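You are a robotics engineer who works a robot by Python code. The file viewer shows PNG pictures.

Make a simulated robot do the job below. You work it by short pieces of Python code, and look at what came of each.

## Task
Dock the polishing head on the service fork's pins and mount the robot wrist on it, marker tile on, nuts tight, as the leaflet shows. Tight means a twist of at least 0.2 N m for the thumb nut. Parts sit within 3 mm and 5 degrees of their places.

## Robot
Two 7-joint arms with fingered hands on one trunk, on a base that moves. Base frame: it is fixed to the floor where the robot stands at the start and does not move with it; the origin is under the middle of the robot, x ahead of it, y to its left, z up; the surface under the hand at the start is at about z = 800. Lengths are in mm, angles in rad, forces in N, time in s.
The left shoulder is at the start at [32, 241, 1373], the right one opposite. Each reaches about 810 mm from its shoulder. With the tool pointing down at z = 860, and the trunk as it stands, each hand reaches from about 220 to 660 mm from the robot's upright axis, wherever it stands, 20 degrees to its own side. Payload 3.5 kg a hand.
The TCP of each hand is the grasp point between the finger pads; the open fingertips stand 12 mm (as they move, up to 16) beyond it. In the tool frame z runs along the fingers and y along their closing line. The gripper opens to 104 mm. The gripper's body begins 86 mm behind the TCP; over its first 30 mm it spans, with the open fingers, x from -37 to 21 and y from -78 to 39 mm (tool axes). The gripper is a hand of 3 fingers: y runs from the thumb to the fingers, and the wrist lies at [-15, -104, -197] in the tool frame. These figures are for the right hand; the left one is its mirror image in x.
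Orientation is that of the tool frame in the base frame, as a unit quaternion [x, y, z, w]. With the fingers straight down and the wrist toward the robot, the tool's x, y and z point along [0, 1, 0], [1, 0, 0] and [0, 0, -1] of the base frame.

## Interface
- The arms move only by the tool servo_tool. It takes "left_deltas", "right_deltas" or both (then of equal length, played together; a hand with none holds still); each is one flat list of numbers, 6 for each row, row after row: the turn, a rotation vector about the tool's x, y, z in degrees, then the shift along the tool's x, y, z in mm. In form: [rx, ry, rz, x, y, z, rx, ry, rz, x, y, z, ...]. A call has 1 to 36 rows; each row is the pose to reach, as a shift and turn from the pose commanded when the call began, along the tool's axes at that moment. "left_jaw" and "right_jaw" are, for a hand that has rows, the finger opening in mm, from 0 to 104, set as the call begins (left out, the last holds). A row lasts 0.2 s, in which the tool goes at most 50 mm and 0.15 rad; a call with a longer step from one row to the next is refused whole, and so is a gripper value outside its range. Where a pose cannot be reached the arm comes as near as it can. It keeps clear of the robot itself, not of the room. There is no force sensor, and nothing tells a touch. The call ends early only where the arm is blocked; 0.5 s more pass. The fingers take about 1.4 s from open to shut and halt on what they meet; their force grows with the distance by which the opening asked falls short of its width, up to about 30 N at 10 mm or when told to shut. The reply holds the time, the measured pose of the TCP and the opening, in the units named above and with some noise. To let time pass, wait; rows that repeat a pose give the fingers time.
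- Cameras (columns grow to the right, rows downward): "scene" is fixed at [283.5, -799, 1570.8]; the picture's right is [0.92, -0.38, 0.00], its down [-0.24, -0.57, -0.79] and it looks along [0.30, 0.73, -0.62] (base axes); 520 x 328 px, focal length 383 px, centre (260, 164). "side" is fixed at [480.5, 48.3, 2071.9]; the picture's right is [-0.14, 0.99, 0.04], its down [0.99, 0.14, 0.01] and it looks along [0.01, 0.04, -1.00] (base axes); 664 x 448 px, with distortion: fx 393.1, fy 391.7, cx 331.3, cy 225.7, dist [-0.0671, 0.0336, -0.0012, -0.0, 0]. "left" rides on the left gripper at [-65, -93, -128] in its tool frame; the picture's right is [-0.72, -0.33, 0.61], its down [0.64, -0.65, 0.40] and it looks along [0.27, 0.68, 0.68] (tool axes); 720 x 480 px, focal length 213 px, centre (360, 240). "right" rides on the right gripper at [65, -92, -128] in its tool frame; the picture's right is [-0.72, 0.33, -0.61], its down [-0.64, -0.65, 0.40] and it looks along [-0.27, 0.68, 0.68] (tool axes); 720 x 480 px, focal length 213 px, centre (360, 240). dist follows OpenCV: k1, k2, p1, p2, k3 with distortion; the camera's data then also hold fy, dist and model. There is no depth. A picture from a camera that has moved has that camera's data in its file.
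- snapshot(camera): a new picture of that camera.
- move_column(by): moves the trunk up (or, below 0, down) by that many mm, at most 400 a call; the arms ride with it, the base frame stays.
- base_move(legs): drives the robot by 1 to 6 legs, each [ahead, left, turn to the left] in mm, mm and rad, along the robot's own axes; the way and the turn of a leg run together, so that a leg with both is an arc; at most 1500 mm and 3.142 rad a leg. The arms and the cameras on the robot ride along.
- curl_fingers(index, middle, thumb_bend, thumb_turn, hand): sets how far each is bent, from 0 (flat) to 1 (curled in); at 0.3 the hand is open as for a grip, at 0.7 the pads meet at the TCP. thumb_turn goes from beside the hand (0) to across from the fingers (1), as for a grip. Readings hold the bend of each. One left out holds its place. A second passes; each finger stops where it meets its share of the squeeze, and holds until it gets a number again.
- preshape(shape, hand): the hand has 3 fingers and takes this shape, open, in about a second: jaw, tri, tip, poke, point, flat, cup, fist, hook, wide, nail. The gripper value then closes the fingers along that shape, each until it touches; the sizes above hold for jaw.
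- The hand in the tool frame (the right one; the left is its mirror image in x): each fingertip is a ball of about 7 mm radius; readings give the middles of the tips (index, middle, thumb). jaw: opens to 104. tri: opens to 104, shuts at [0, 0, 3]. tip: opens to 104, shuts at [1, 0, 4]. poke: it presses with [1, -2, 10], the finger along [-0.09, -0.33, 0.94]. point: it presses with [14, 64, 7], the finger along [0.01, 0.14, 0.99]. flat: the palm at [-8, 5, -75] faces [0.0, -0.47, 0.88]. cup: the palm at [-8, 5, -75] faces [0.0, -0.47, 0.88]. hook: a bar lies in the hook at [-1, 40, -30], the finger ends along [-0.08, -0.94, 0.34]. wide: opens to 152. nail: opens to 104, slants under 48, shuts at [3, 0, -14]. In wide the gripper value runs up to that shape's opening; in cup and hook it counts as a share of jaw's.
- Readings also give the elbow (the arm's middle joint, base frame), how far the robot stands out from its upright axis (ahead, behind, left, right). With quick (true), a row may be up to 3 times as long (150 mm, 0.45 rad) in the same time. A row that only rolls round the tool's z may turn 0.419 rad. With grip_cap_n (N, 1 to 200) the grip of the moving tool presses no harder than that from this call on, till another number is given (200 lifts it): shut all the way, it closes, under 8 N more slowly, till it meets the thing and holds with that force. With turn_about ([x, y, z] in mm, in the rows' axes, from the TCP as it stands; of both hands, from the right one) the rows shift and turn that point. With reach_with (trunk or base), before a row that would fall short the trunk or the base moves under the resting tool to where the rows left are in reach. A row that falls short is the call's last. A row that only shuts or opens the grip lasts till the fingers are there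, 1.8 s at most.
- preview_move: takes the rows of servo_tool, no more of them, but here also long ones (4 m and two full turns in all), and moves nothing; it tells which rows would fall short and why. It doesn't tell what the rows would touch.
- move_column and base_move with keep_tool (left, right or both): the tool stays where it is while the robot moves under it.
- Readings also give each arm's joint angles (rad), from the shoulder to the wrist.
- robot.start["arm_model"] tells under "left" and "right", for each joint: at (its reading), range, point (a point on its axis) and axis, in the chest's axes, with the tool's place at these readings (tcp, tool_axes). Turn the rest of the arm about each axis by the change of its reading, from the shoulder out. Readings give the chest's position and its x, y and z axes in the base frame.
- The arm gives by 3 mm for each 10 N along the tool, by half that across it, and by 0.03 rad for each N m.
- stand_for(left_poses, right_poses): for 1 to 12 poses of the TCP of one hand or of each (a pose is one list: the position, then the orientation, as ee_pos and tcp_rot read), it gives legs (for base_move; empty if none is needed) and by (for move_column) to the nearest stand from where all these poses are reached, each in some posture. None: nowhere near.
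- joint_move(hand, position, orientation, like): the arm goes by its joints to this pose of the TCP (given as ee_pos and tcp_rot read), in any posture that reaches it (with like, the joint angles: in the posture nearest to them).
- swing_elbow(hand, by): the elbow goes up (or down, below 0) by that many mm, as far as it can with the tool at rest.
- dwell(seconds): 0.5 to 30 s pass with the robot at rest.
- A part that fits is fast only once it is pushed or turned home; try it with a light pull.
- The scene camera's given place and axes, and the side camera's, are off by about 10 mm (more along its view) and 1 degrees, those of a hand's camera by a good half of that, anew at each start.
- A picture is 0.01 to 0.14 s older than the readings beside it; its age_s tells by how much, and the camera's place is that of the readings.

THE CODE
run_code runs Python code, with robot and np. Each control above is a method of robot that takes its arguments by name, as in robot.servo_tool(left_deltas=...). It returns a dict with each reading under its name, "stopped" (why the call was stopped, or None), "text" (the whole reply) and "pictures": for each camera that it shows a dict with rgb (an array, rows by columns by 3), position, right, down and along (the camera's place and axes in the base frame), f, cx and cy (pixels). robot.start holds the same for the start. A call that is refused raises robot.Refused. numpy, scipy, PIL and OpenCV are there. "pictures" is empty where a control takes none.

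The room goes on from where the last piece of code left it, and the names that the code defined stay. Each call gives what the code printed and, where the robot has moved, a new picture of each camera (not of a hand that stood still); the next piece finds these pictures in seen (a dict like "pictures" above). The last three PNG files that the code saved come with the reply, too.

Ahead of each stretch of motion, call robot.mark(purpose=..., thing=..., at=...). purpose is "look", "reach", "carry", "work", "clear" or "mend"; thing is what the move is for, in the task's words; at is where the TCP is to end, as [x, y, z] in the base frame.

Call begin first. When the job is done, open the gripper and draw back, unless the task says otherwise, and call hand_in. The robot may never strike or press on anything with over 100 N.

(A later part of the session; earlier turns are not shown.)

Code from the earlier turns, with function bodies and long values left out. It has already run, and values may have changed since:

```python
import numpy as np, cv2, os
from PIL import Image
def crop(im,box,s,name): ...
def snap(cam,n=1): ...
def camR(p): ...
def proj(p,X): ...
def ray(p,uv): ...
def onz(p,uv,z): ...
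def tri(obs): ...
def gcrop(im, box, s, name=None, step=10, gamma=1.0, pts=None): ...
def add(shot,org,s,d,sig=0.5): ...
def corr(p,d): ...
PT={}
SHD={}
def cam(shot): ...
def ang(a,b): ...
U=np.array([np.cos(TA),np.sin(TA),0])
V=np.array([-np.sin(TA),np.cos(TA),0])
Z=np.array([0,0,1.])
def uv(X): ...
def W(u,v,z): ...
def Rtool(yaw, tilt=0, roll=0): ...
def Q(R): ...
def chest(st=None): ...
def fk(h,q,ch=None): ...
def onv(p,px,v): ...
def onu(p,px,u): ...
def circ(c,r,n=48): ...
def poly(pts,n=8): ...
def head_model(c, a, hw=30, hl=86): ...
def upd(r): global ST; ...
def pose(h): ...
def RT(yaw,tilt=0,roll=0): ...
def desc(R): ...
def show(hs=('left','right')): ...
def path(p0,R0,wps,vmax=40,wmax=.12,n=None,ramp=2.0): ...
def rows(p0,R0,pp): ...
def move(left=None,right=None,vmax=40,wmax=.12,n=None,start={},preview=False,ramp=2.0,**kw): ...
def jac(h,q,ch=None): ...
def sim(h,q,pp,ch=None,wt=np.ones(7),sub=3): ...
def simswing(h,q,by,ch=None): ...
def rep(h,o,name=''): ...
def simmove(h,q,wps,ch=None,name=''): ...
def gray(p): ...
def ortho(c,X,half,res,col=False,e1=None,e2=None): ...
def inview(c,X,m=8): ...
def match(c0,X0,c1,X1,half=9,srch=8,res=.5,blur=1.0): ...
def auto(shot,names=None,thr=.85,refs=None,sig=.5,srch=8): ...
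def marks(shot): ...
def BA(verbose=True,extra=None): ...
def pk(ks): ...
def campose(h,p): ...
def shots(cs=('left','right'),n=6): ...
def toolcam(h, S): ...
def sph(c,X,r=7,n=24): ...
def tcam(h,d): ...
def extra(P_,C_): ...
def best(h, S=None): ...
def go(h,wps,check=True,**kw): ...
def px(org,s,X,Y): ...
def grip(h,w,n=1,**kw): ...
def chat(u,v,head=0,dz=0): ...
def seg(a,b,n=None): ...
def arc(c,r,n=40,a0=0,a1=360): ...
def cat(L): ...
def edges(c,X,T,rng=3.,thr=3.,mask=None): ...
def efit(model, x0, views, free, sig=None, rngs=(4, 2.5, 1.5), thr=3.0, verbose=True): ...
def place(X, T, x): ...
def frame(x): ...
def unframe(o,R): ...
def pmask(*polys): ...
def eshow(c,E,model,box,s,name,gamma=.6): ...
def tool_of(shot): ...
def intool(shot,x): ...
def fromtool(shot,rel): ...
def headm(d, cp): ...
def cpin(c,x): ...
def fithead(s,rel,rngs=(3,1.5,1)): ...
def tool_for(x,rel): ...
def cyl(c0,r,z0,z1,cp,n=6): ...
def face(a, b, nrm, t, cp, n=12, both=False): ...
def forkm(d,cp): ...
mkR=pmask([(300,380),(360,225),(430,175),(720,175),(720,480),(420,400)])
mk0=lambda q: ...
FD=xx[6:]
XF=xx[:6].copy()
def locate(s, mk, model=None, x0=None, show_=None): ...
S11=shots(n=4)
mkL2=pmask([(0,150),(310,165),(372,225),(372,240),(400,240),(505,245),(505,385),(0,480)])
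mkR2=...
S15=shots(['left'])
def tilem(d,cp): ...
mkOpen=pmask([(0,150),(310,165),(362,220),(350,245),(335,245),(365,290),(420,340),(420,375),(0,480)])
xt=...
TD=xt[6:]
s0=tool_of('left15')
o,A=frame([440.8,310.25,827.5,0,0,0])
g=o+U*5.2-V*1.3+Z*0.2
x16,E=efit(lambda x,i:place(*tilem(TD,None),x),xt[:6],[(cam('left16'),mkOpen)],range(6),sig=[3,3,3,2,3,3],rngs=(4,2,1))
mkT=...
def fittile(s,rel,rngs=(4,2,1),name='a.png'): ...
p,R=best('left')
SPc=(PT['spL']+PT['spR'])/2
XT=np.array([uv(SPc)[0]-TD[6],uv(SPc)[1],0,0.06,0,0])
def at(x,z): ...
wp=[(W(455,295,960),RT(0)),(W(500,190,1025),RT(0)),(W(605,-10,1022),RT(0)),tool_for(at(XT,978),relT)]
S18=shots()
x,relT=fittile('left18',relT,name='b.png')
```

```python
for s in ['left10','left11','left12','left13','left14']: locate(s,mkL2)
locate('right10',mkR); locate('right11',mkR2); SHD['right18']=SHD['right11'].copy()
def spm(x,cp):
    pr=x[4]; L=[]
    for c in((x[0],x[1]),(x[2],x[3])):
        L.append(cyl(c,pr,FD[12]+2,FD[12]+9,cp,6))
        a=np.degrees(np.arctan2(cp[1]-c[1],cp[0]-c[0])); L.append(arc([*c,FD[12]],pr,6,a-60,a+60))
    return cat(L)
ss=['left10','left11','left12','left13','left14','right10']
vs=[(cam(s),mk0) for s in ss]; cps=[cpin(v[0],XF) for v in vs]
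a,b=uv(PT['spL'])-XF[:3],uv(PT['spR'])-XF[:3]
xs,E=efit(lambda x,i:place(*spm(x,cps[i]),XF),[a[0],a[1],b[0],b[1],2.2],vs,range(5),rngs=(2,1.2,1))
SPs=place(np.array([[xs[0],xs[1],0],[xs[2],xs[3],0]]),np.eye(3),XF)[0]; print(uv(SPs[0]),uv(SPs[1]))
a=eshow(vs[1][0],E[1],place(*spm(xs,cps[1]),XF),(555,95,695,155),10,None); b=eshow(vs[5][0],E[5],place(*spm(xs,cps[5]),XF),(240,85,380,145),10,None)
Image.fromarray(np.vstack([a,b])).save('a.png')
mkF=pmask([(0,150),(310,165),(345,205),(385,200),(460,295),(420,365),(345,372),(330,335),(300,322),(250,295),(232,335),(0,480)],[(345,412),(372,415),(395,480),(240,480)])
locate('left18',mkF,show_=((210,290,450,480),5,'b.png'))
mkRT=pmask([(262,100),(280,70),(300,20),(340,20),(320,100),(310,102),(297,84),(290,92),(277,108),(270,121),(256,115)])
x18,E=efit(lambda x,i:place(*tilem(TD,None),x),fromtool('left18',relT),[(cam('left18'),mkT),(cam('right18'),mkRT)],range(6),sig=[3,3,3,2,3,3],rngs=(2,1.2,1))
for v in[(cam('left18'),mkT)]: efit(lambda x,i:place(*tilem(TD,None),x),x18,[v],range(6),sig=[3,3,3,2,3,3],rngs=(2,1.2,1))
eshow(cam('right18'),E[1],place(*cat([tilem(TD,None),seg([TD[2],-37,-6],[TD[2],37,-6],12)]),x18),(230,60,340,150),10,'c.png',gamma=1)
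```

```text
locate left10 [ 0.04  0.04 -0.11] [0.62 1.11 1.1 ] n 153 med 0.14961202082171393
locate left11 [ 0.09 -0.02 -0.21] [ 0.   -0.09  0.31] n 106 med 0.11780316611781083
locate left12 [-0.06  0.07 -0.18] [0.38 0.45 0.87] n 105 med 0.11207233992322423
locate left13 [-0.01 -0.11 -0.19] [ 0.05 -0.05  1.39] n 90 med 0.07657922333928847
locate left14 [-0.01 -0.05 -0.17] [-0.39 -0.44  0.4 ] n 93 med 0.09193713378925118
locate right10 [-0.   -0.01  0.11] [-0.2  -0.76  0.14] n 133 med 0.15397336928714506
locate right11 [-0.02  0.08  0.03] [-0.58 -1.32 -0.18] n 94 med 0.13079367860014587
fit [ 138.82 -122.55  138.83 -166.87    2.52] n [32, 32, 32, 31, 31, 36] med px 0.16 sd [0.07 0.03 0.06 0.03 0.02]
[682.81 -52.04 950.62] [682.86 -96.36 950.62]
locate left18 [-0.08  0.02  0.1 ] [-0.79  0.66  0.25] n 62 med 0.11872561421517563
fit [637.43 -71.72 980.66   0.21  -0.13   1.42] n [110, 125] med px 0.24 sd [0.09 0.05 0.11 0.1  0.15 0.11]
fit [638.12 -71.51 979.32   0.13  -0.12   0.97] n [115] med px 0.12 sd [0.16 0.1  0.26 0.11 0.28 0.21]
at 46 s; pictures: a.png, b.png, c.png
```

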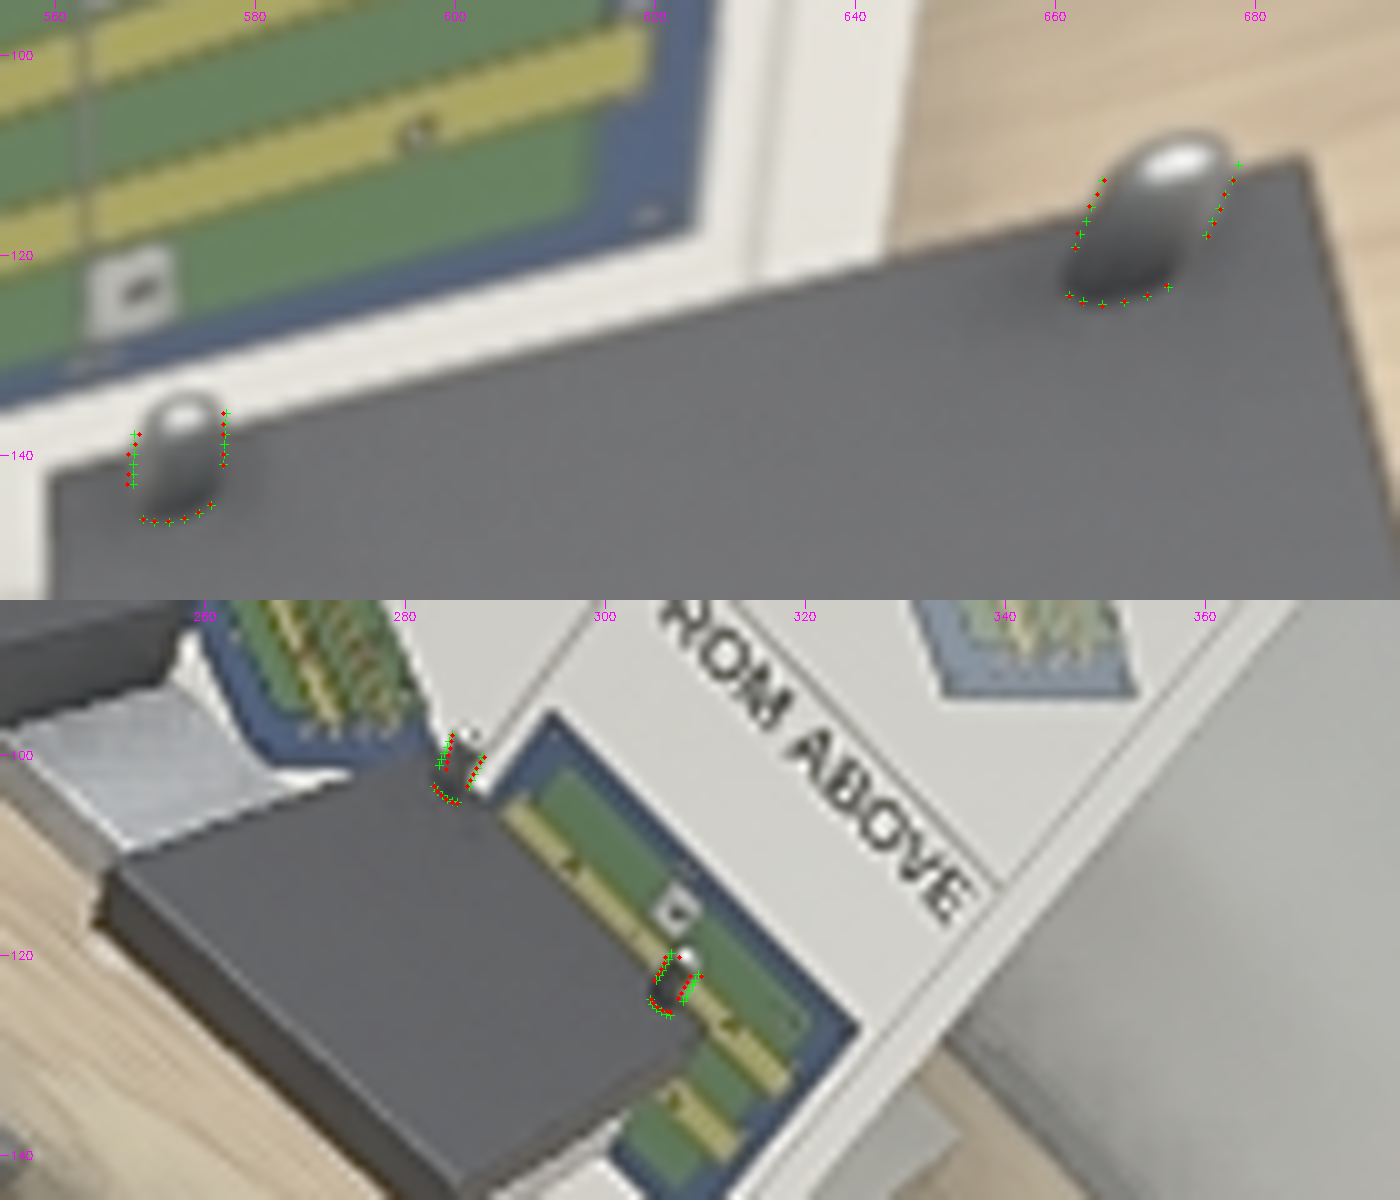

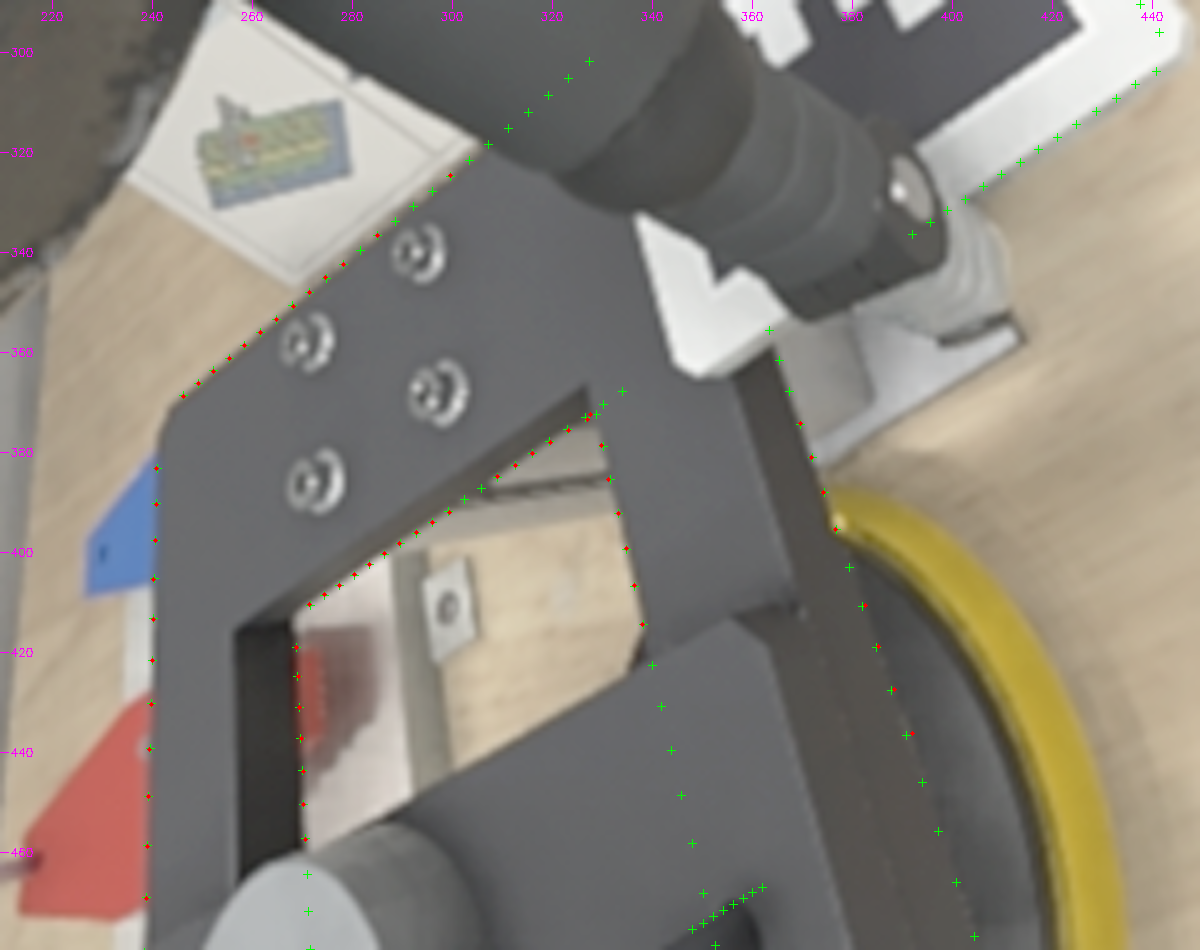

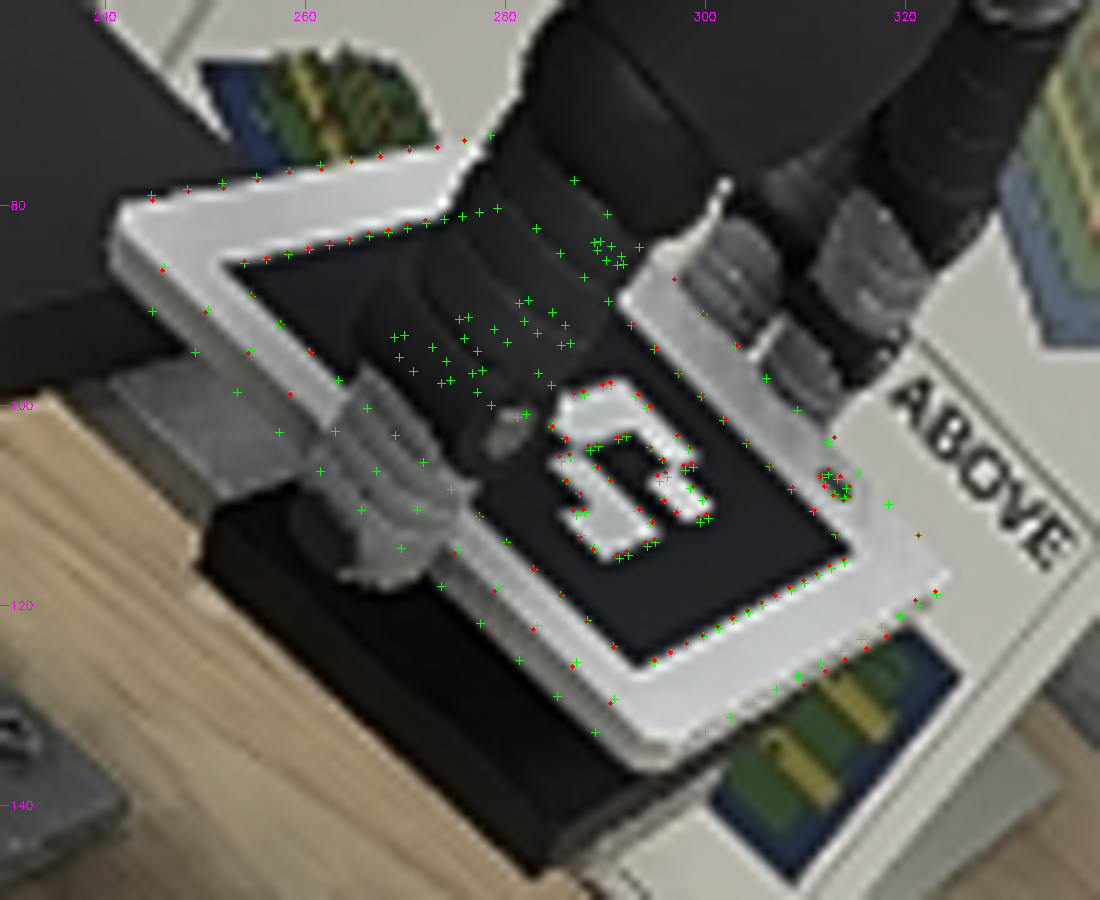

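```python
x18=np.array([637.7,-71.65,980.2,.18,-.12,1.1]); relT=intool('left18',x18)
XT=np.array([(uv(SPs[0])[0]+uv(SPs[1])[0])/2-TD[6],(uv(SPs[0])[1]+uv(SPs[1])[1])/2,0,.06,0,0])
s0=tool_of('left18')
w1=tool_for(at(XT,968),relT); w2=tool_for(at(XT,958.5),relT)
pp=path(*s0,[w1],n=3,ramp=1)+path(*w1,[w2],n=3,ramp=1)
r=upd(robot.servo_tool(left_deltas=rows(*s0,pp))); show(['left'])
S19=shots(n=4); SHD['right19']=SHD['right11'].copy(); print(S19['right']['position'],S18['right']['position'],S11['right']['position'])
locate('left19',mkF)
x,relT2=fittile('left19',relT,name='b.png')
gcrop(S19['right']['rgb'],(220,60,360,170),9,'a.png',step=20,gamma=.8)
```

```text
left uvz [648.69 -76.32 957.9 ] yaw,tilt,roll [0.19 0.46 0.36] w 87.7 elbow [ 341.38  105.31 1236.1 ] q [0.993, -0.122, -1.063, 0.579, 0.234, -0.942, 1.007]
t 47.4 base [45.5, -23.5, -0.001] chest [49.5, -25.0, 1395.1] [0.9997, 0.0013, -0.026]
shots 19
[ 360.7 -137.8 1167.9] [ 360.6 -137.7 1167.7] [ 361.  -137.7 1167.6]
locate left19 [-0.08  0.04  0.  ] [-1.31  0.11  0.15] n 63 med 0.08470920035265767
fit [639.13 -74.49 957.97   0.33  -0.83   0.07] n [116] med px 0.13 sd [0.16 0.1  0.25 0.12 0.28 0.21]
[ 0.8  -8.83  1.62]
at 47 s; pictures: scene, left, side, b.png, a.png
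```

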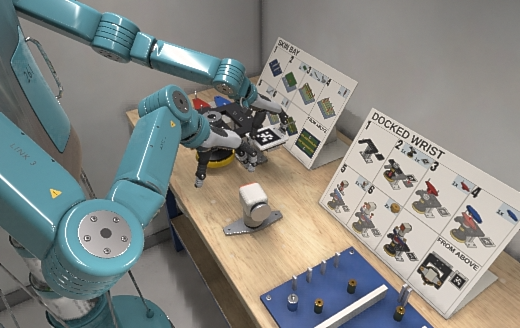

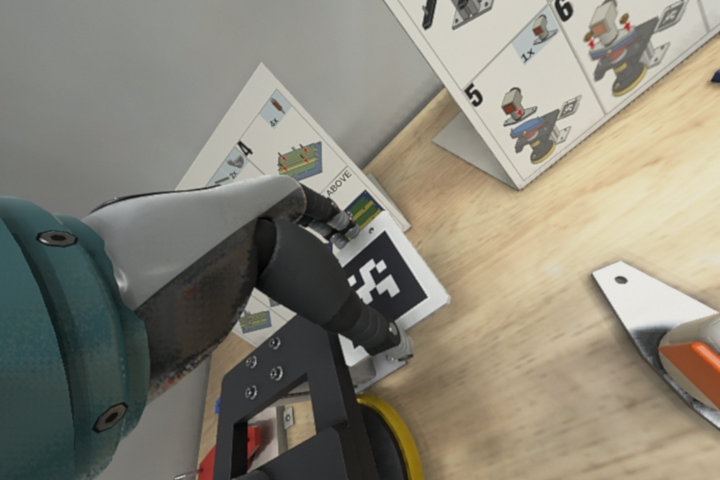

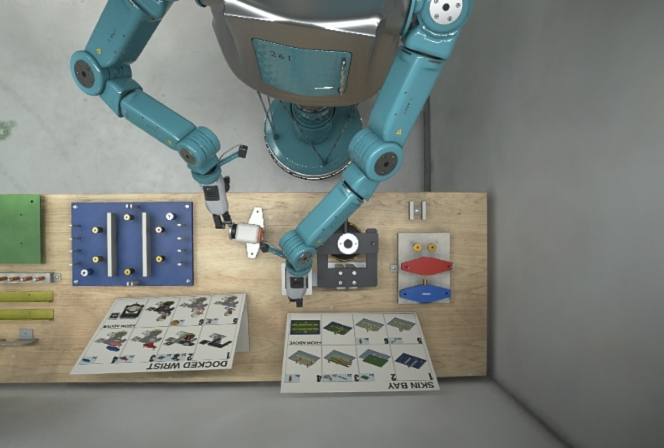

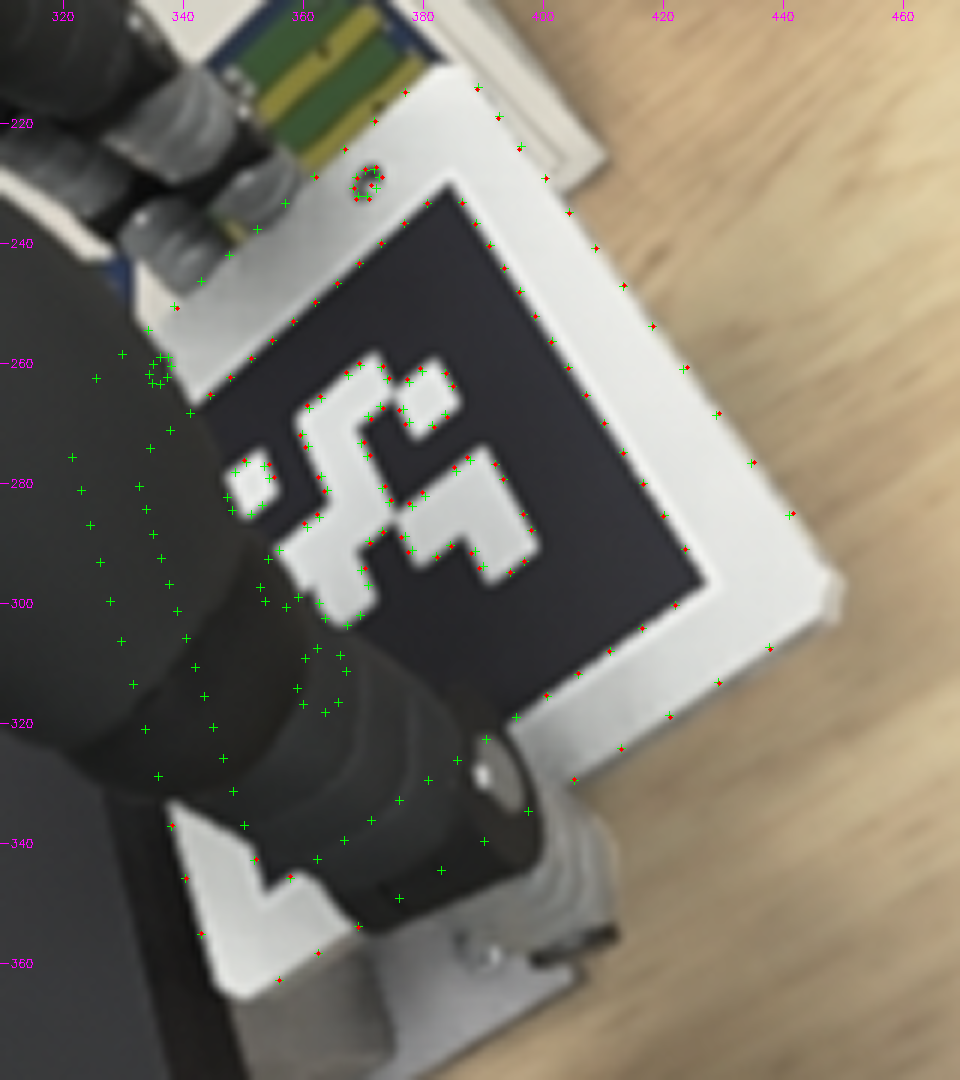

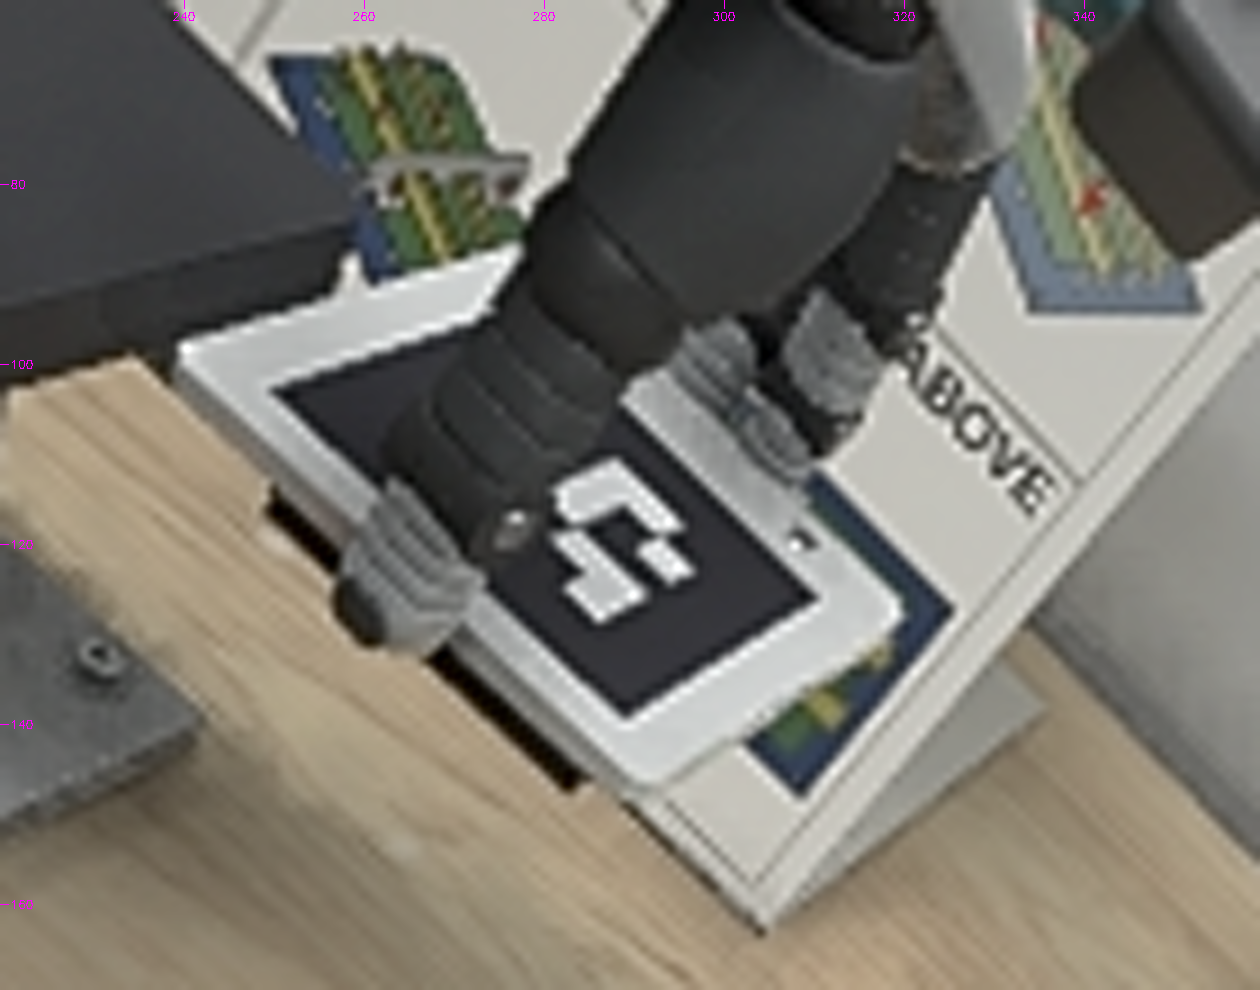

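```python
s0=tool_of('left19')
r=move(left=[(s0[0]-Z*6.8-U*0.8,s0[1])],n=3,ramp=1,start={'left':s0}); show(['left'])
S20=shots(n=4); locate('left20',mkF); x,relT2=fittile('left20',relT2,name='b.png')
if x[2]<953.6:
    robot.mark(purpose='clear',thing='marker tile',at=pose('left')[0].tolist())
    r=grip('left',104)
    S21=shots(n=4); locate('left21',mkF); x,_=fittile('left21',relT2,name='b.png')
    gcrop(S21['right']['rgb'],(220,60,360,170),9,'a.png',step=20,gamma=.8)
```

```text
left uvz [647.25 -77.23 953.4 ] yaw,tilt,roll [0.19 0.46 0.36] w 87.7 elbow [ 340.75  100.86 1240.5 ] q [1.018, -0.127, -1.155, 0.532, 0.309, -0.902, 1.037]
t 48.3 base [45.5, -23.5, -0.001] chest [48.7, -25.1, 1395.0] [0.9997, 0.0014, -0.0255]
shots 20
locate left20 [-0.11  0.12  0.02] [-0.96  0.96  0.91] n 61 med 0.12549197629611686
fit [638.9  -74.81 954.08   0.17   0.05   0.26] n [115] med px 0.17 sd [0.16 0.1  0.26 0.12 0.3  0.23]
[ 1.04 -8.83  1.25]
at 48 s; pictures: scene, left, side, b.png
```

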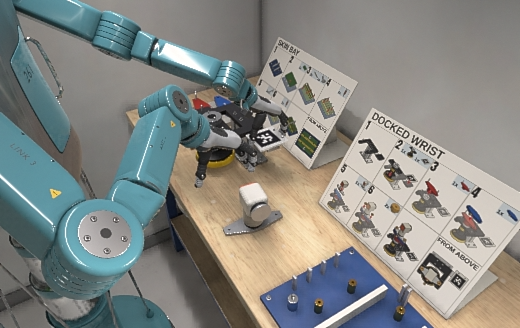

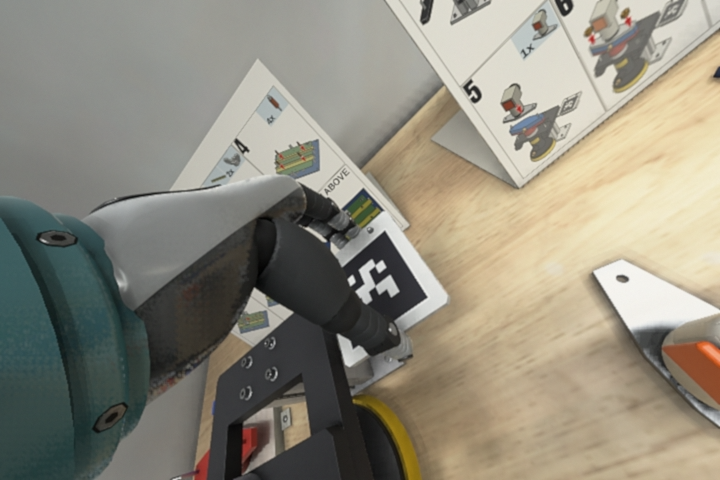

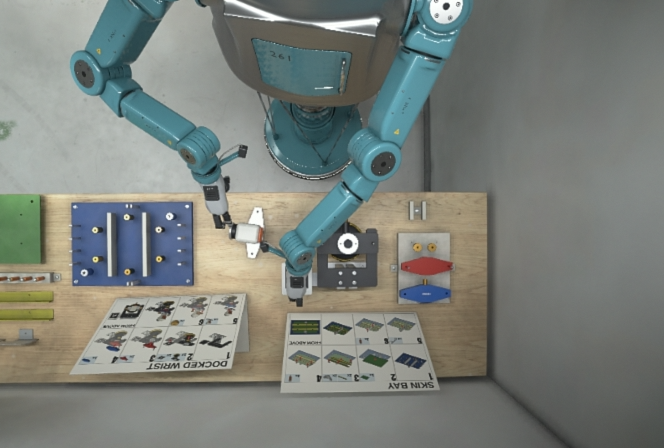

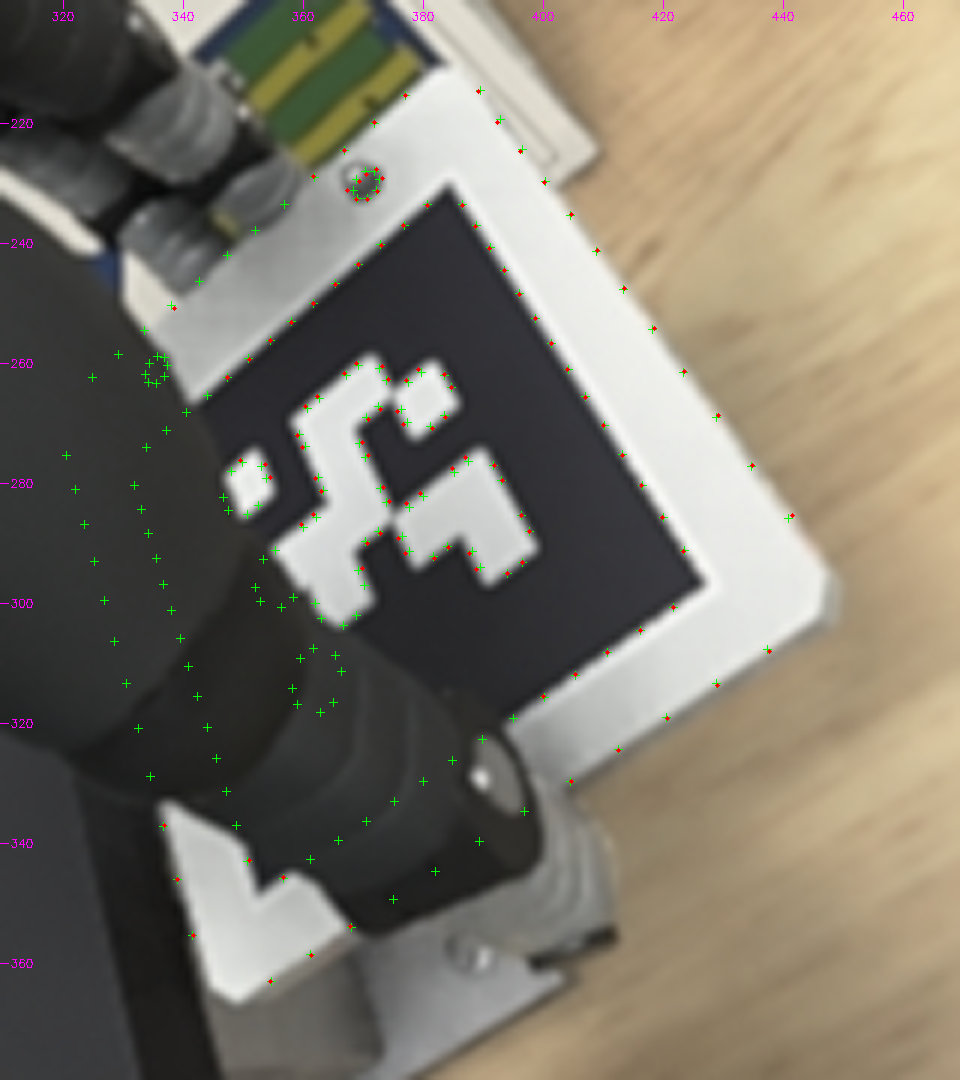

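```python
robot.mark(purpose='clear',thing='marker tile',at=pose('left')[0].tolist())
r=grip('left',104); show(['left'])
S21=shots(n=4); locate('left21',mkF); x,_=fittile('left21',relT2,name='b.png')
SHD['right21']=SHD['right11'].copy()
mkRT=pmask([(250,118),(270,95),(300,40),(340,20),(325,110),(310,116),(297,98),(285,108),(275,122),(268,138),(250,132)])
x21,E=efit(lambda x,i:place(*tilem(TD,None),x),x,[(cam('left21'),mkT),(cam('right21'),mkRT)],range(6),sig=[3,3,3,2,3,3],rngs=(2,1.2,1))
gcrop(S21['right']['rgb'],(220,60,360,170),9,'a.png',step=20,gamma=.8)
```

```text
width 97.3 [[-5.9, 57.9, 2.8], [10.9, 59.2, 4.3], [0.3, -59.3, 0.4]] [0.3, 0.3, 0.35, 0.97]
left uvz [648.54 -77.41 951.5 ] yaw,tilt,roll [0.19 0.46 0.36] w 97.3 elbow [ 340.75  100.86 1240.5 ] q [1.018, -0.129, -1.155, 0.529, 0.307, -0.899, 1.038]
t 53.4 base [45.5, -23.5, -0.001] chest [49.2, -25.1, 1395.0] [0.9997, 0.0013, -0.0258]
shots 21
locate left21 [-0.06  0.08 -0.02] [ 0.25 -0.21  0.01] n 63 med 0.08161330871389061
fit [639.04 -74.26 953.75   0.27   0.19   0.45] n [109] med px 0.15 sd [0.18 0.11 0.3  0.12 0.32 0.24]
[ 0.93 -8.97 -0.29]
fit [638.36 -74.48 955.     0.24  -0.1    0.84] n [104, 129] med px 0.25 sd [0.12 0.06 0.14 0.11 0.18 0.13]
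at 54 s; pictures: scene, left, side, b.png, a.png
```

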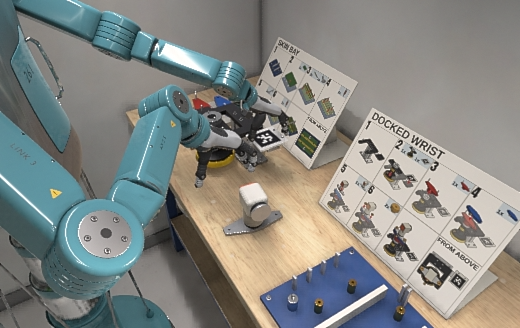

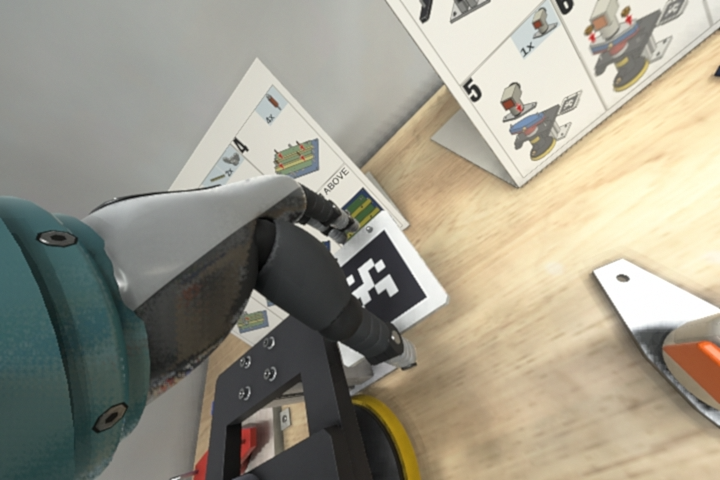

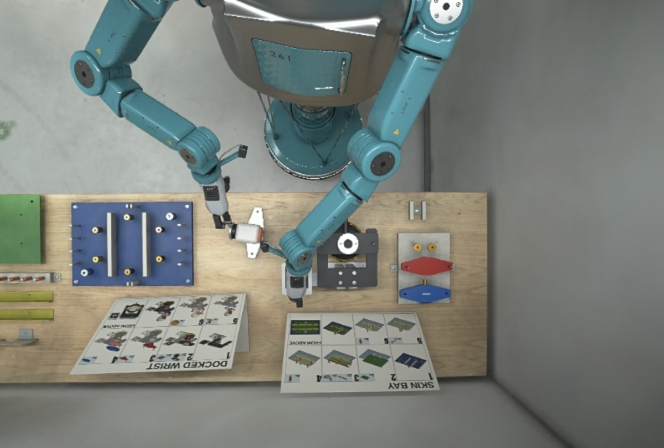

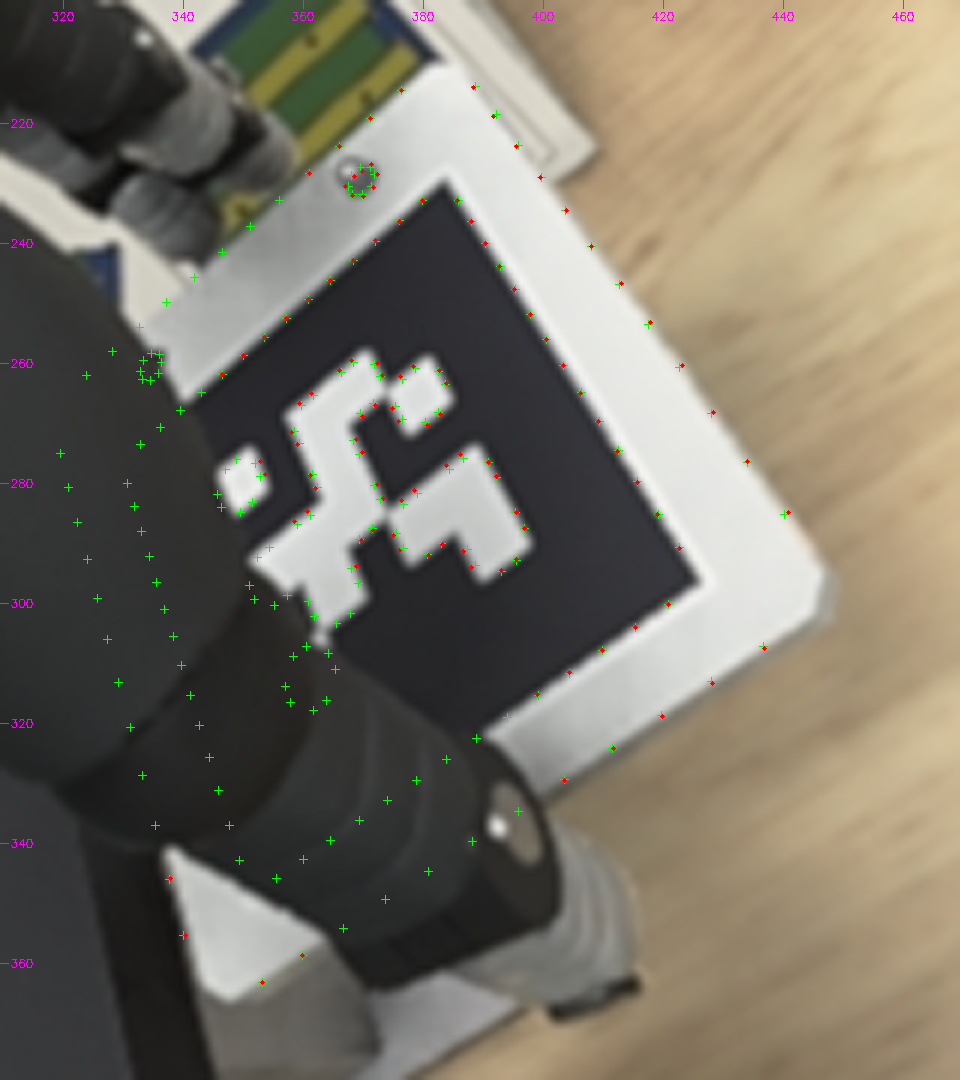

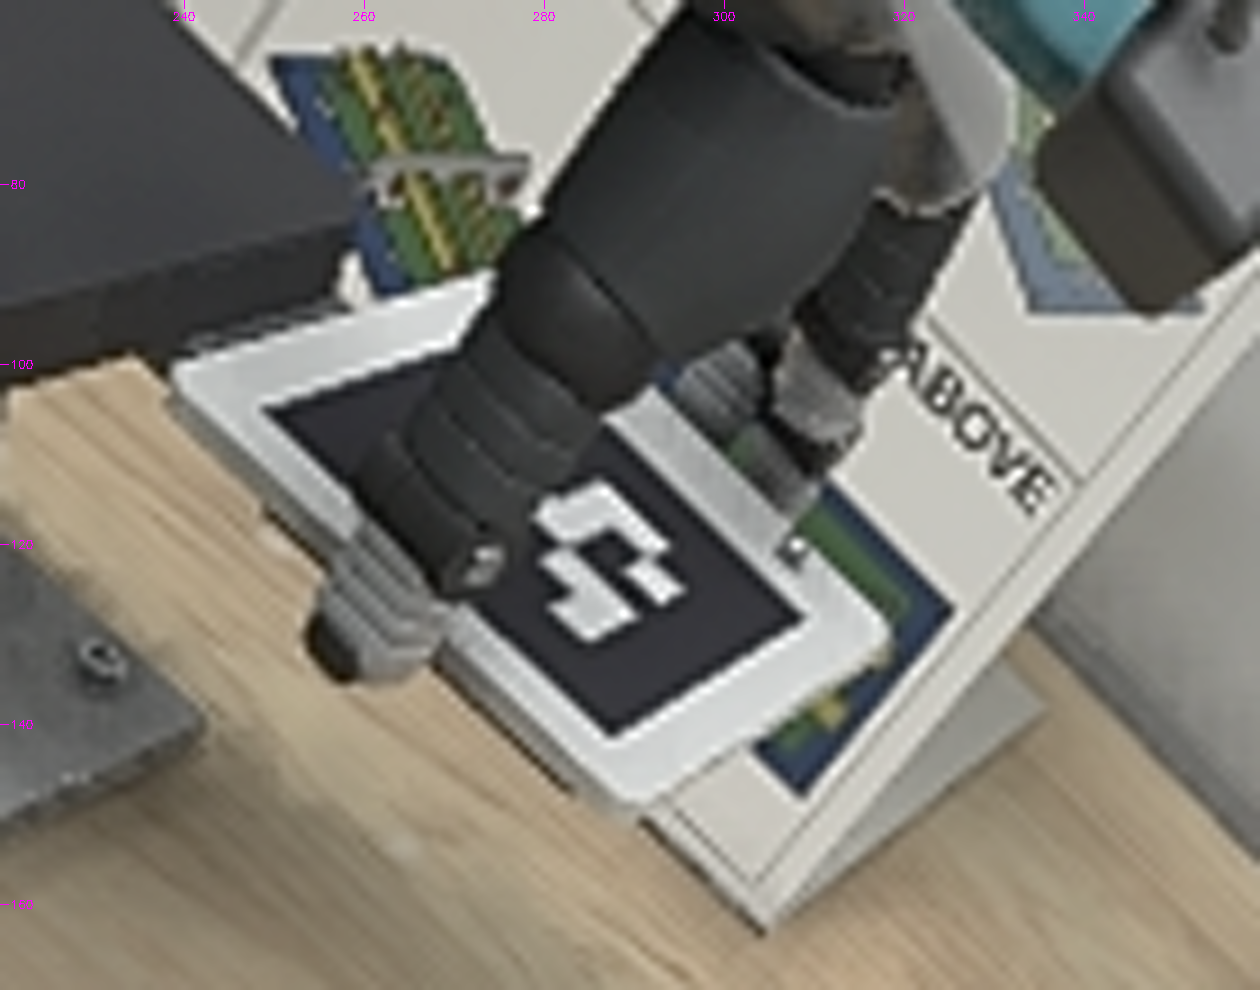

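```python
def hexpts(hl,he,hf,hw): return np.array([[hw,hf],[he,hl],[-he,hl],[-hw,hf],[-hw,-hf],[-he,-hl],[he,-hl],[hw,-hf]],float)
def hexm(d,cp,both=True,skip=()):
    hl,he,hf,hw,t=d[:5]; P_=hexpts(hl,he,hf,hw); L=[]
    for i in range(8):
        if i in skip: continue
        a,b=P_[i],P_[(i+1)%8]; e=(b-a)/np.linalg.norm(b-a); n=np.array([e[1],-e[0]]); n*=np.sign(n@(a+b))
        ln=np.linalg.norm(b-a); m=[18,6,18,8][i%4] if i%4!=3 else 8
        out=(cp[:2]-a)@n>0; A=np.array([*(a+2*e),0]); B=np.array([*(b-2*e),0])
        L.append(seg(A-Z*t*out,B-Z*t*out,m))
    return cat(L)
def redm(d,cp):
    return cat([hexm(d,cp)]+[cyl((0,s*d[5]),d[6],8,28,cp,6) for s in(1,-1)])
def bluem(d,cp):
    return cat([hexm(d,cp)]+[arc([0,s*d[5],0],d[6],12) for s in(1,-1)])
xr=np.array([*uv((PT['rbL']+PT['rbR'])/2),0,0,0]); xb=np.array([*uv((PT['blL']+PT['blR'])/2),0,0,0])
ss=['left0','left1','left2','left3','left9','right0','right1','right2','side0']
vs=[(cam(s),mk0) for s in ss]; cps=[cpin(v[0],xr) for v in vs]
xx,E=efit(lambda x,i:place(*redm(x[6:],cps[i]),x),np.array([*xr,80,11,17,29,11,68,3]),vs,[0,1,3,6,7,8,9,10,11,12],sig=[1,1,1,3,3,3,3,4,.5,1],rngs=(2.5,1.5,1))
RD=xx[6:]; xr=xx[:6]
a=eshow(vs[2][0],E[2],place(*redm(RD,cps[2]),xr),(430,270,540,380),7,None,1); b=eshow(vs[5][0],E[5],place(*redm(RD,cps[5]),xr),(0,125,150,235),7,None,1)
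Image.fromarray(np.hstack([a,b])).save('a.png')
ss=['left2','left3','left4','left5','left6','left7','left8','right0','right1','right2','right3','right10','side0']
vs=[(cam(s),mk0) for s in ss]; cps=[cpin(v[0],xb) for v in vs]
xx,E=efit(lambda x,i:place(*bluem(x[6:],cps[i]),x),np.array([*xb,80,11,17,29,15,68,3.5]),vs,[0,1,2,3,6,7,8,9,10,11,12],sig=[1,1,1,1,3,3,3,3,4,.5,1],rngs=(2.5,1.5,1))
BD=xx[6:]; xb=xx[:6]
a=eshow(vs[6][0],E[6],place(*bluem(BD,cps[6]),xb),(530,210,690,400),4,None,1); b=eshow(vs[7][0],E[7],place(*bluem(BD,cps[7]),xb),(55,115,185,210),8,None,1)
Image.fromarray(np.hstack([a,b])).save('b.png')
gcrop(S15['left']['rgb'],(285,115,400,235),10,'c.png',gamma=.7)
```

```text
fit [623.87 330.26 856.29   0.     0.     0.    81.4   10.63  16.38  27.58  10.47  67.74   2.82] n [86, 92, 124, 76, 108, 105, 101, 104, 116] med px 0.23 sd [0.03 0.05 0.03 0.09 0.07 0.33 0.06 0.17 0.07 0.05]
fit [714.03 330.2  839.02   0.     0.     0.    81.73  11.04  16.31  27.88  19.    67.93   3.06] n [122, 118, 124, 61, 117, 124, 119, 121, 122, 108, 117, 15, 124] med px 0.17 sd [0.01 0.03 0.06 0.01 0.05 0.03 0.14 0.03 0.13 0.04 0.02]
at 54 s; pictures: a.png, b.png, c.png
```

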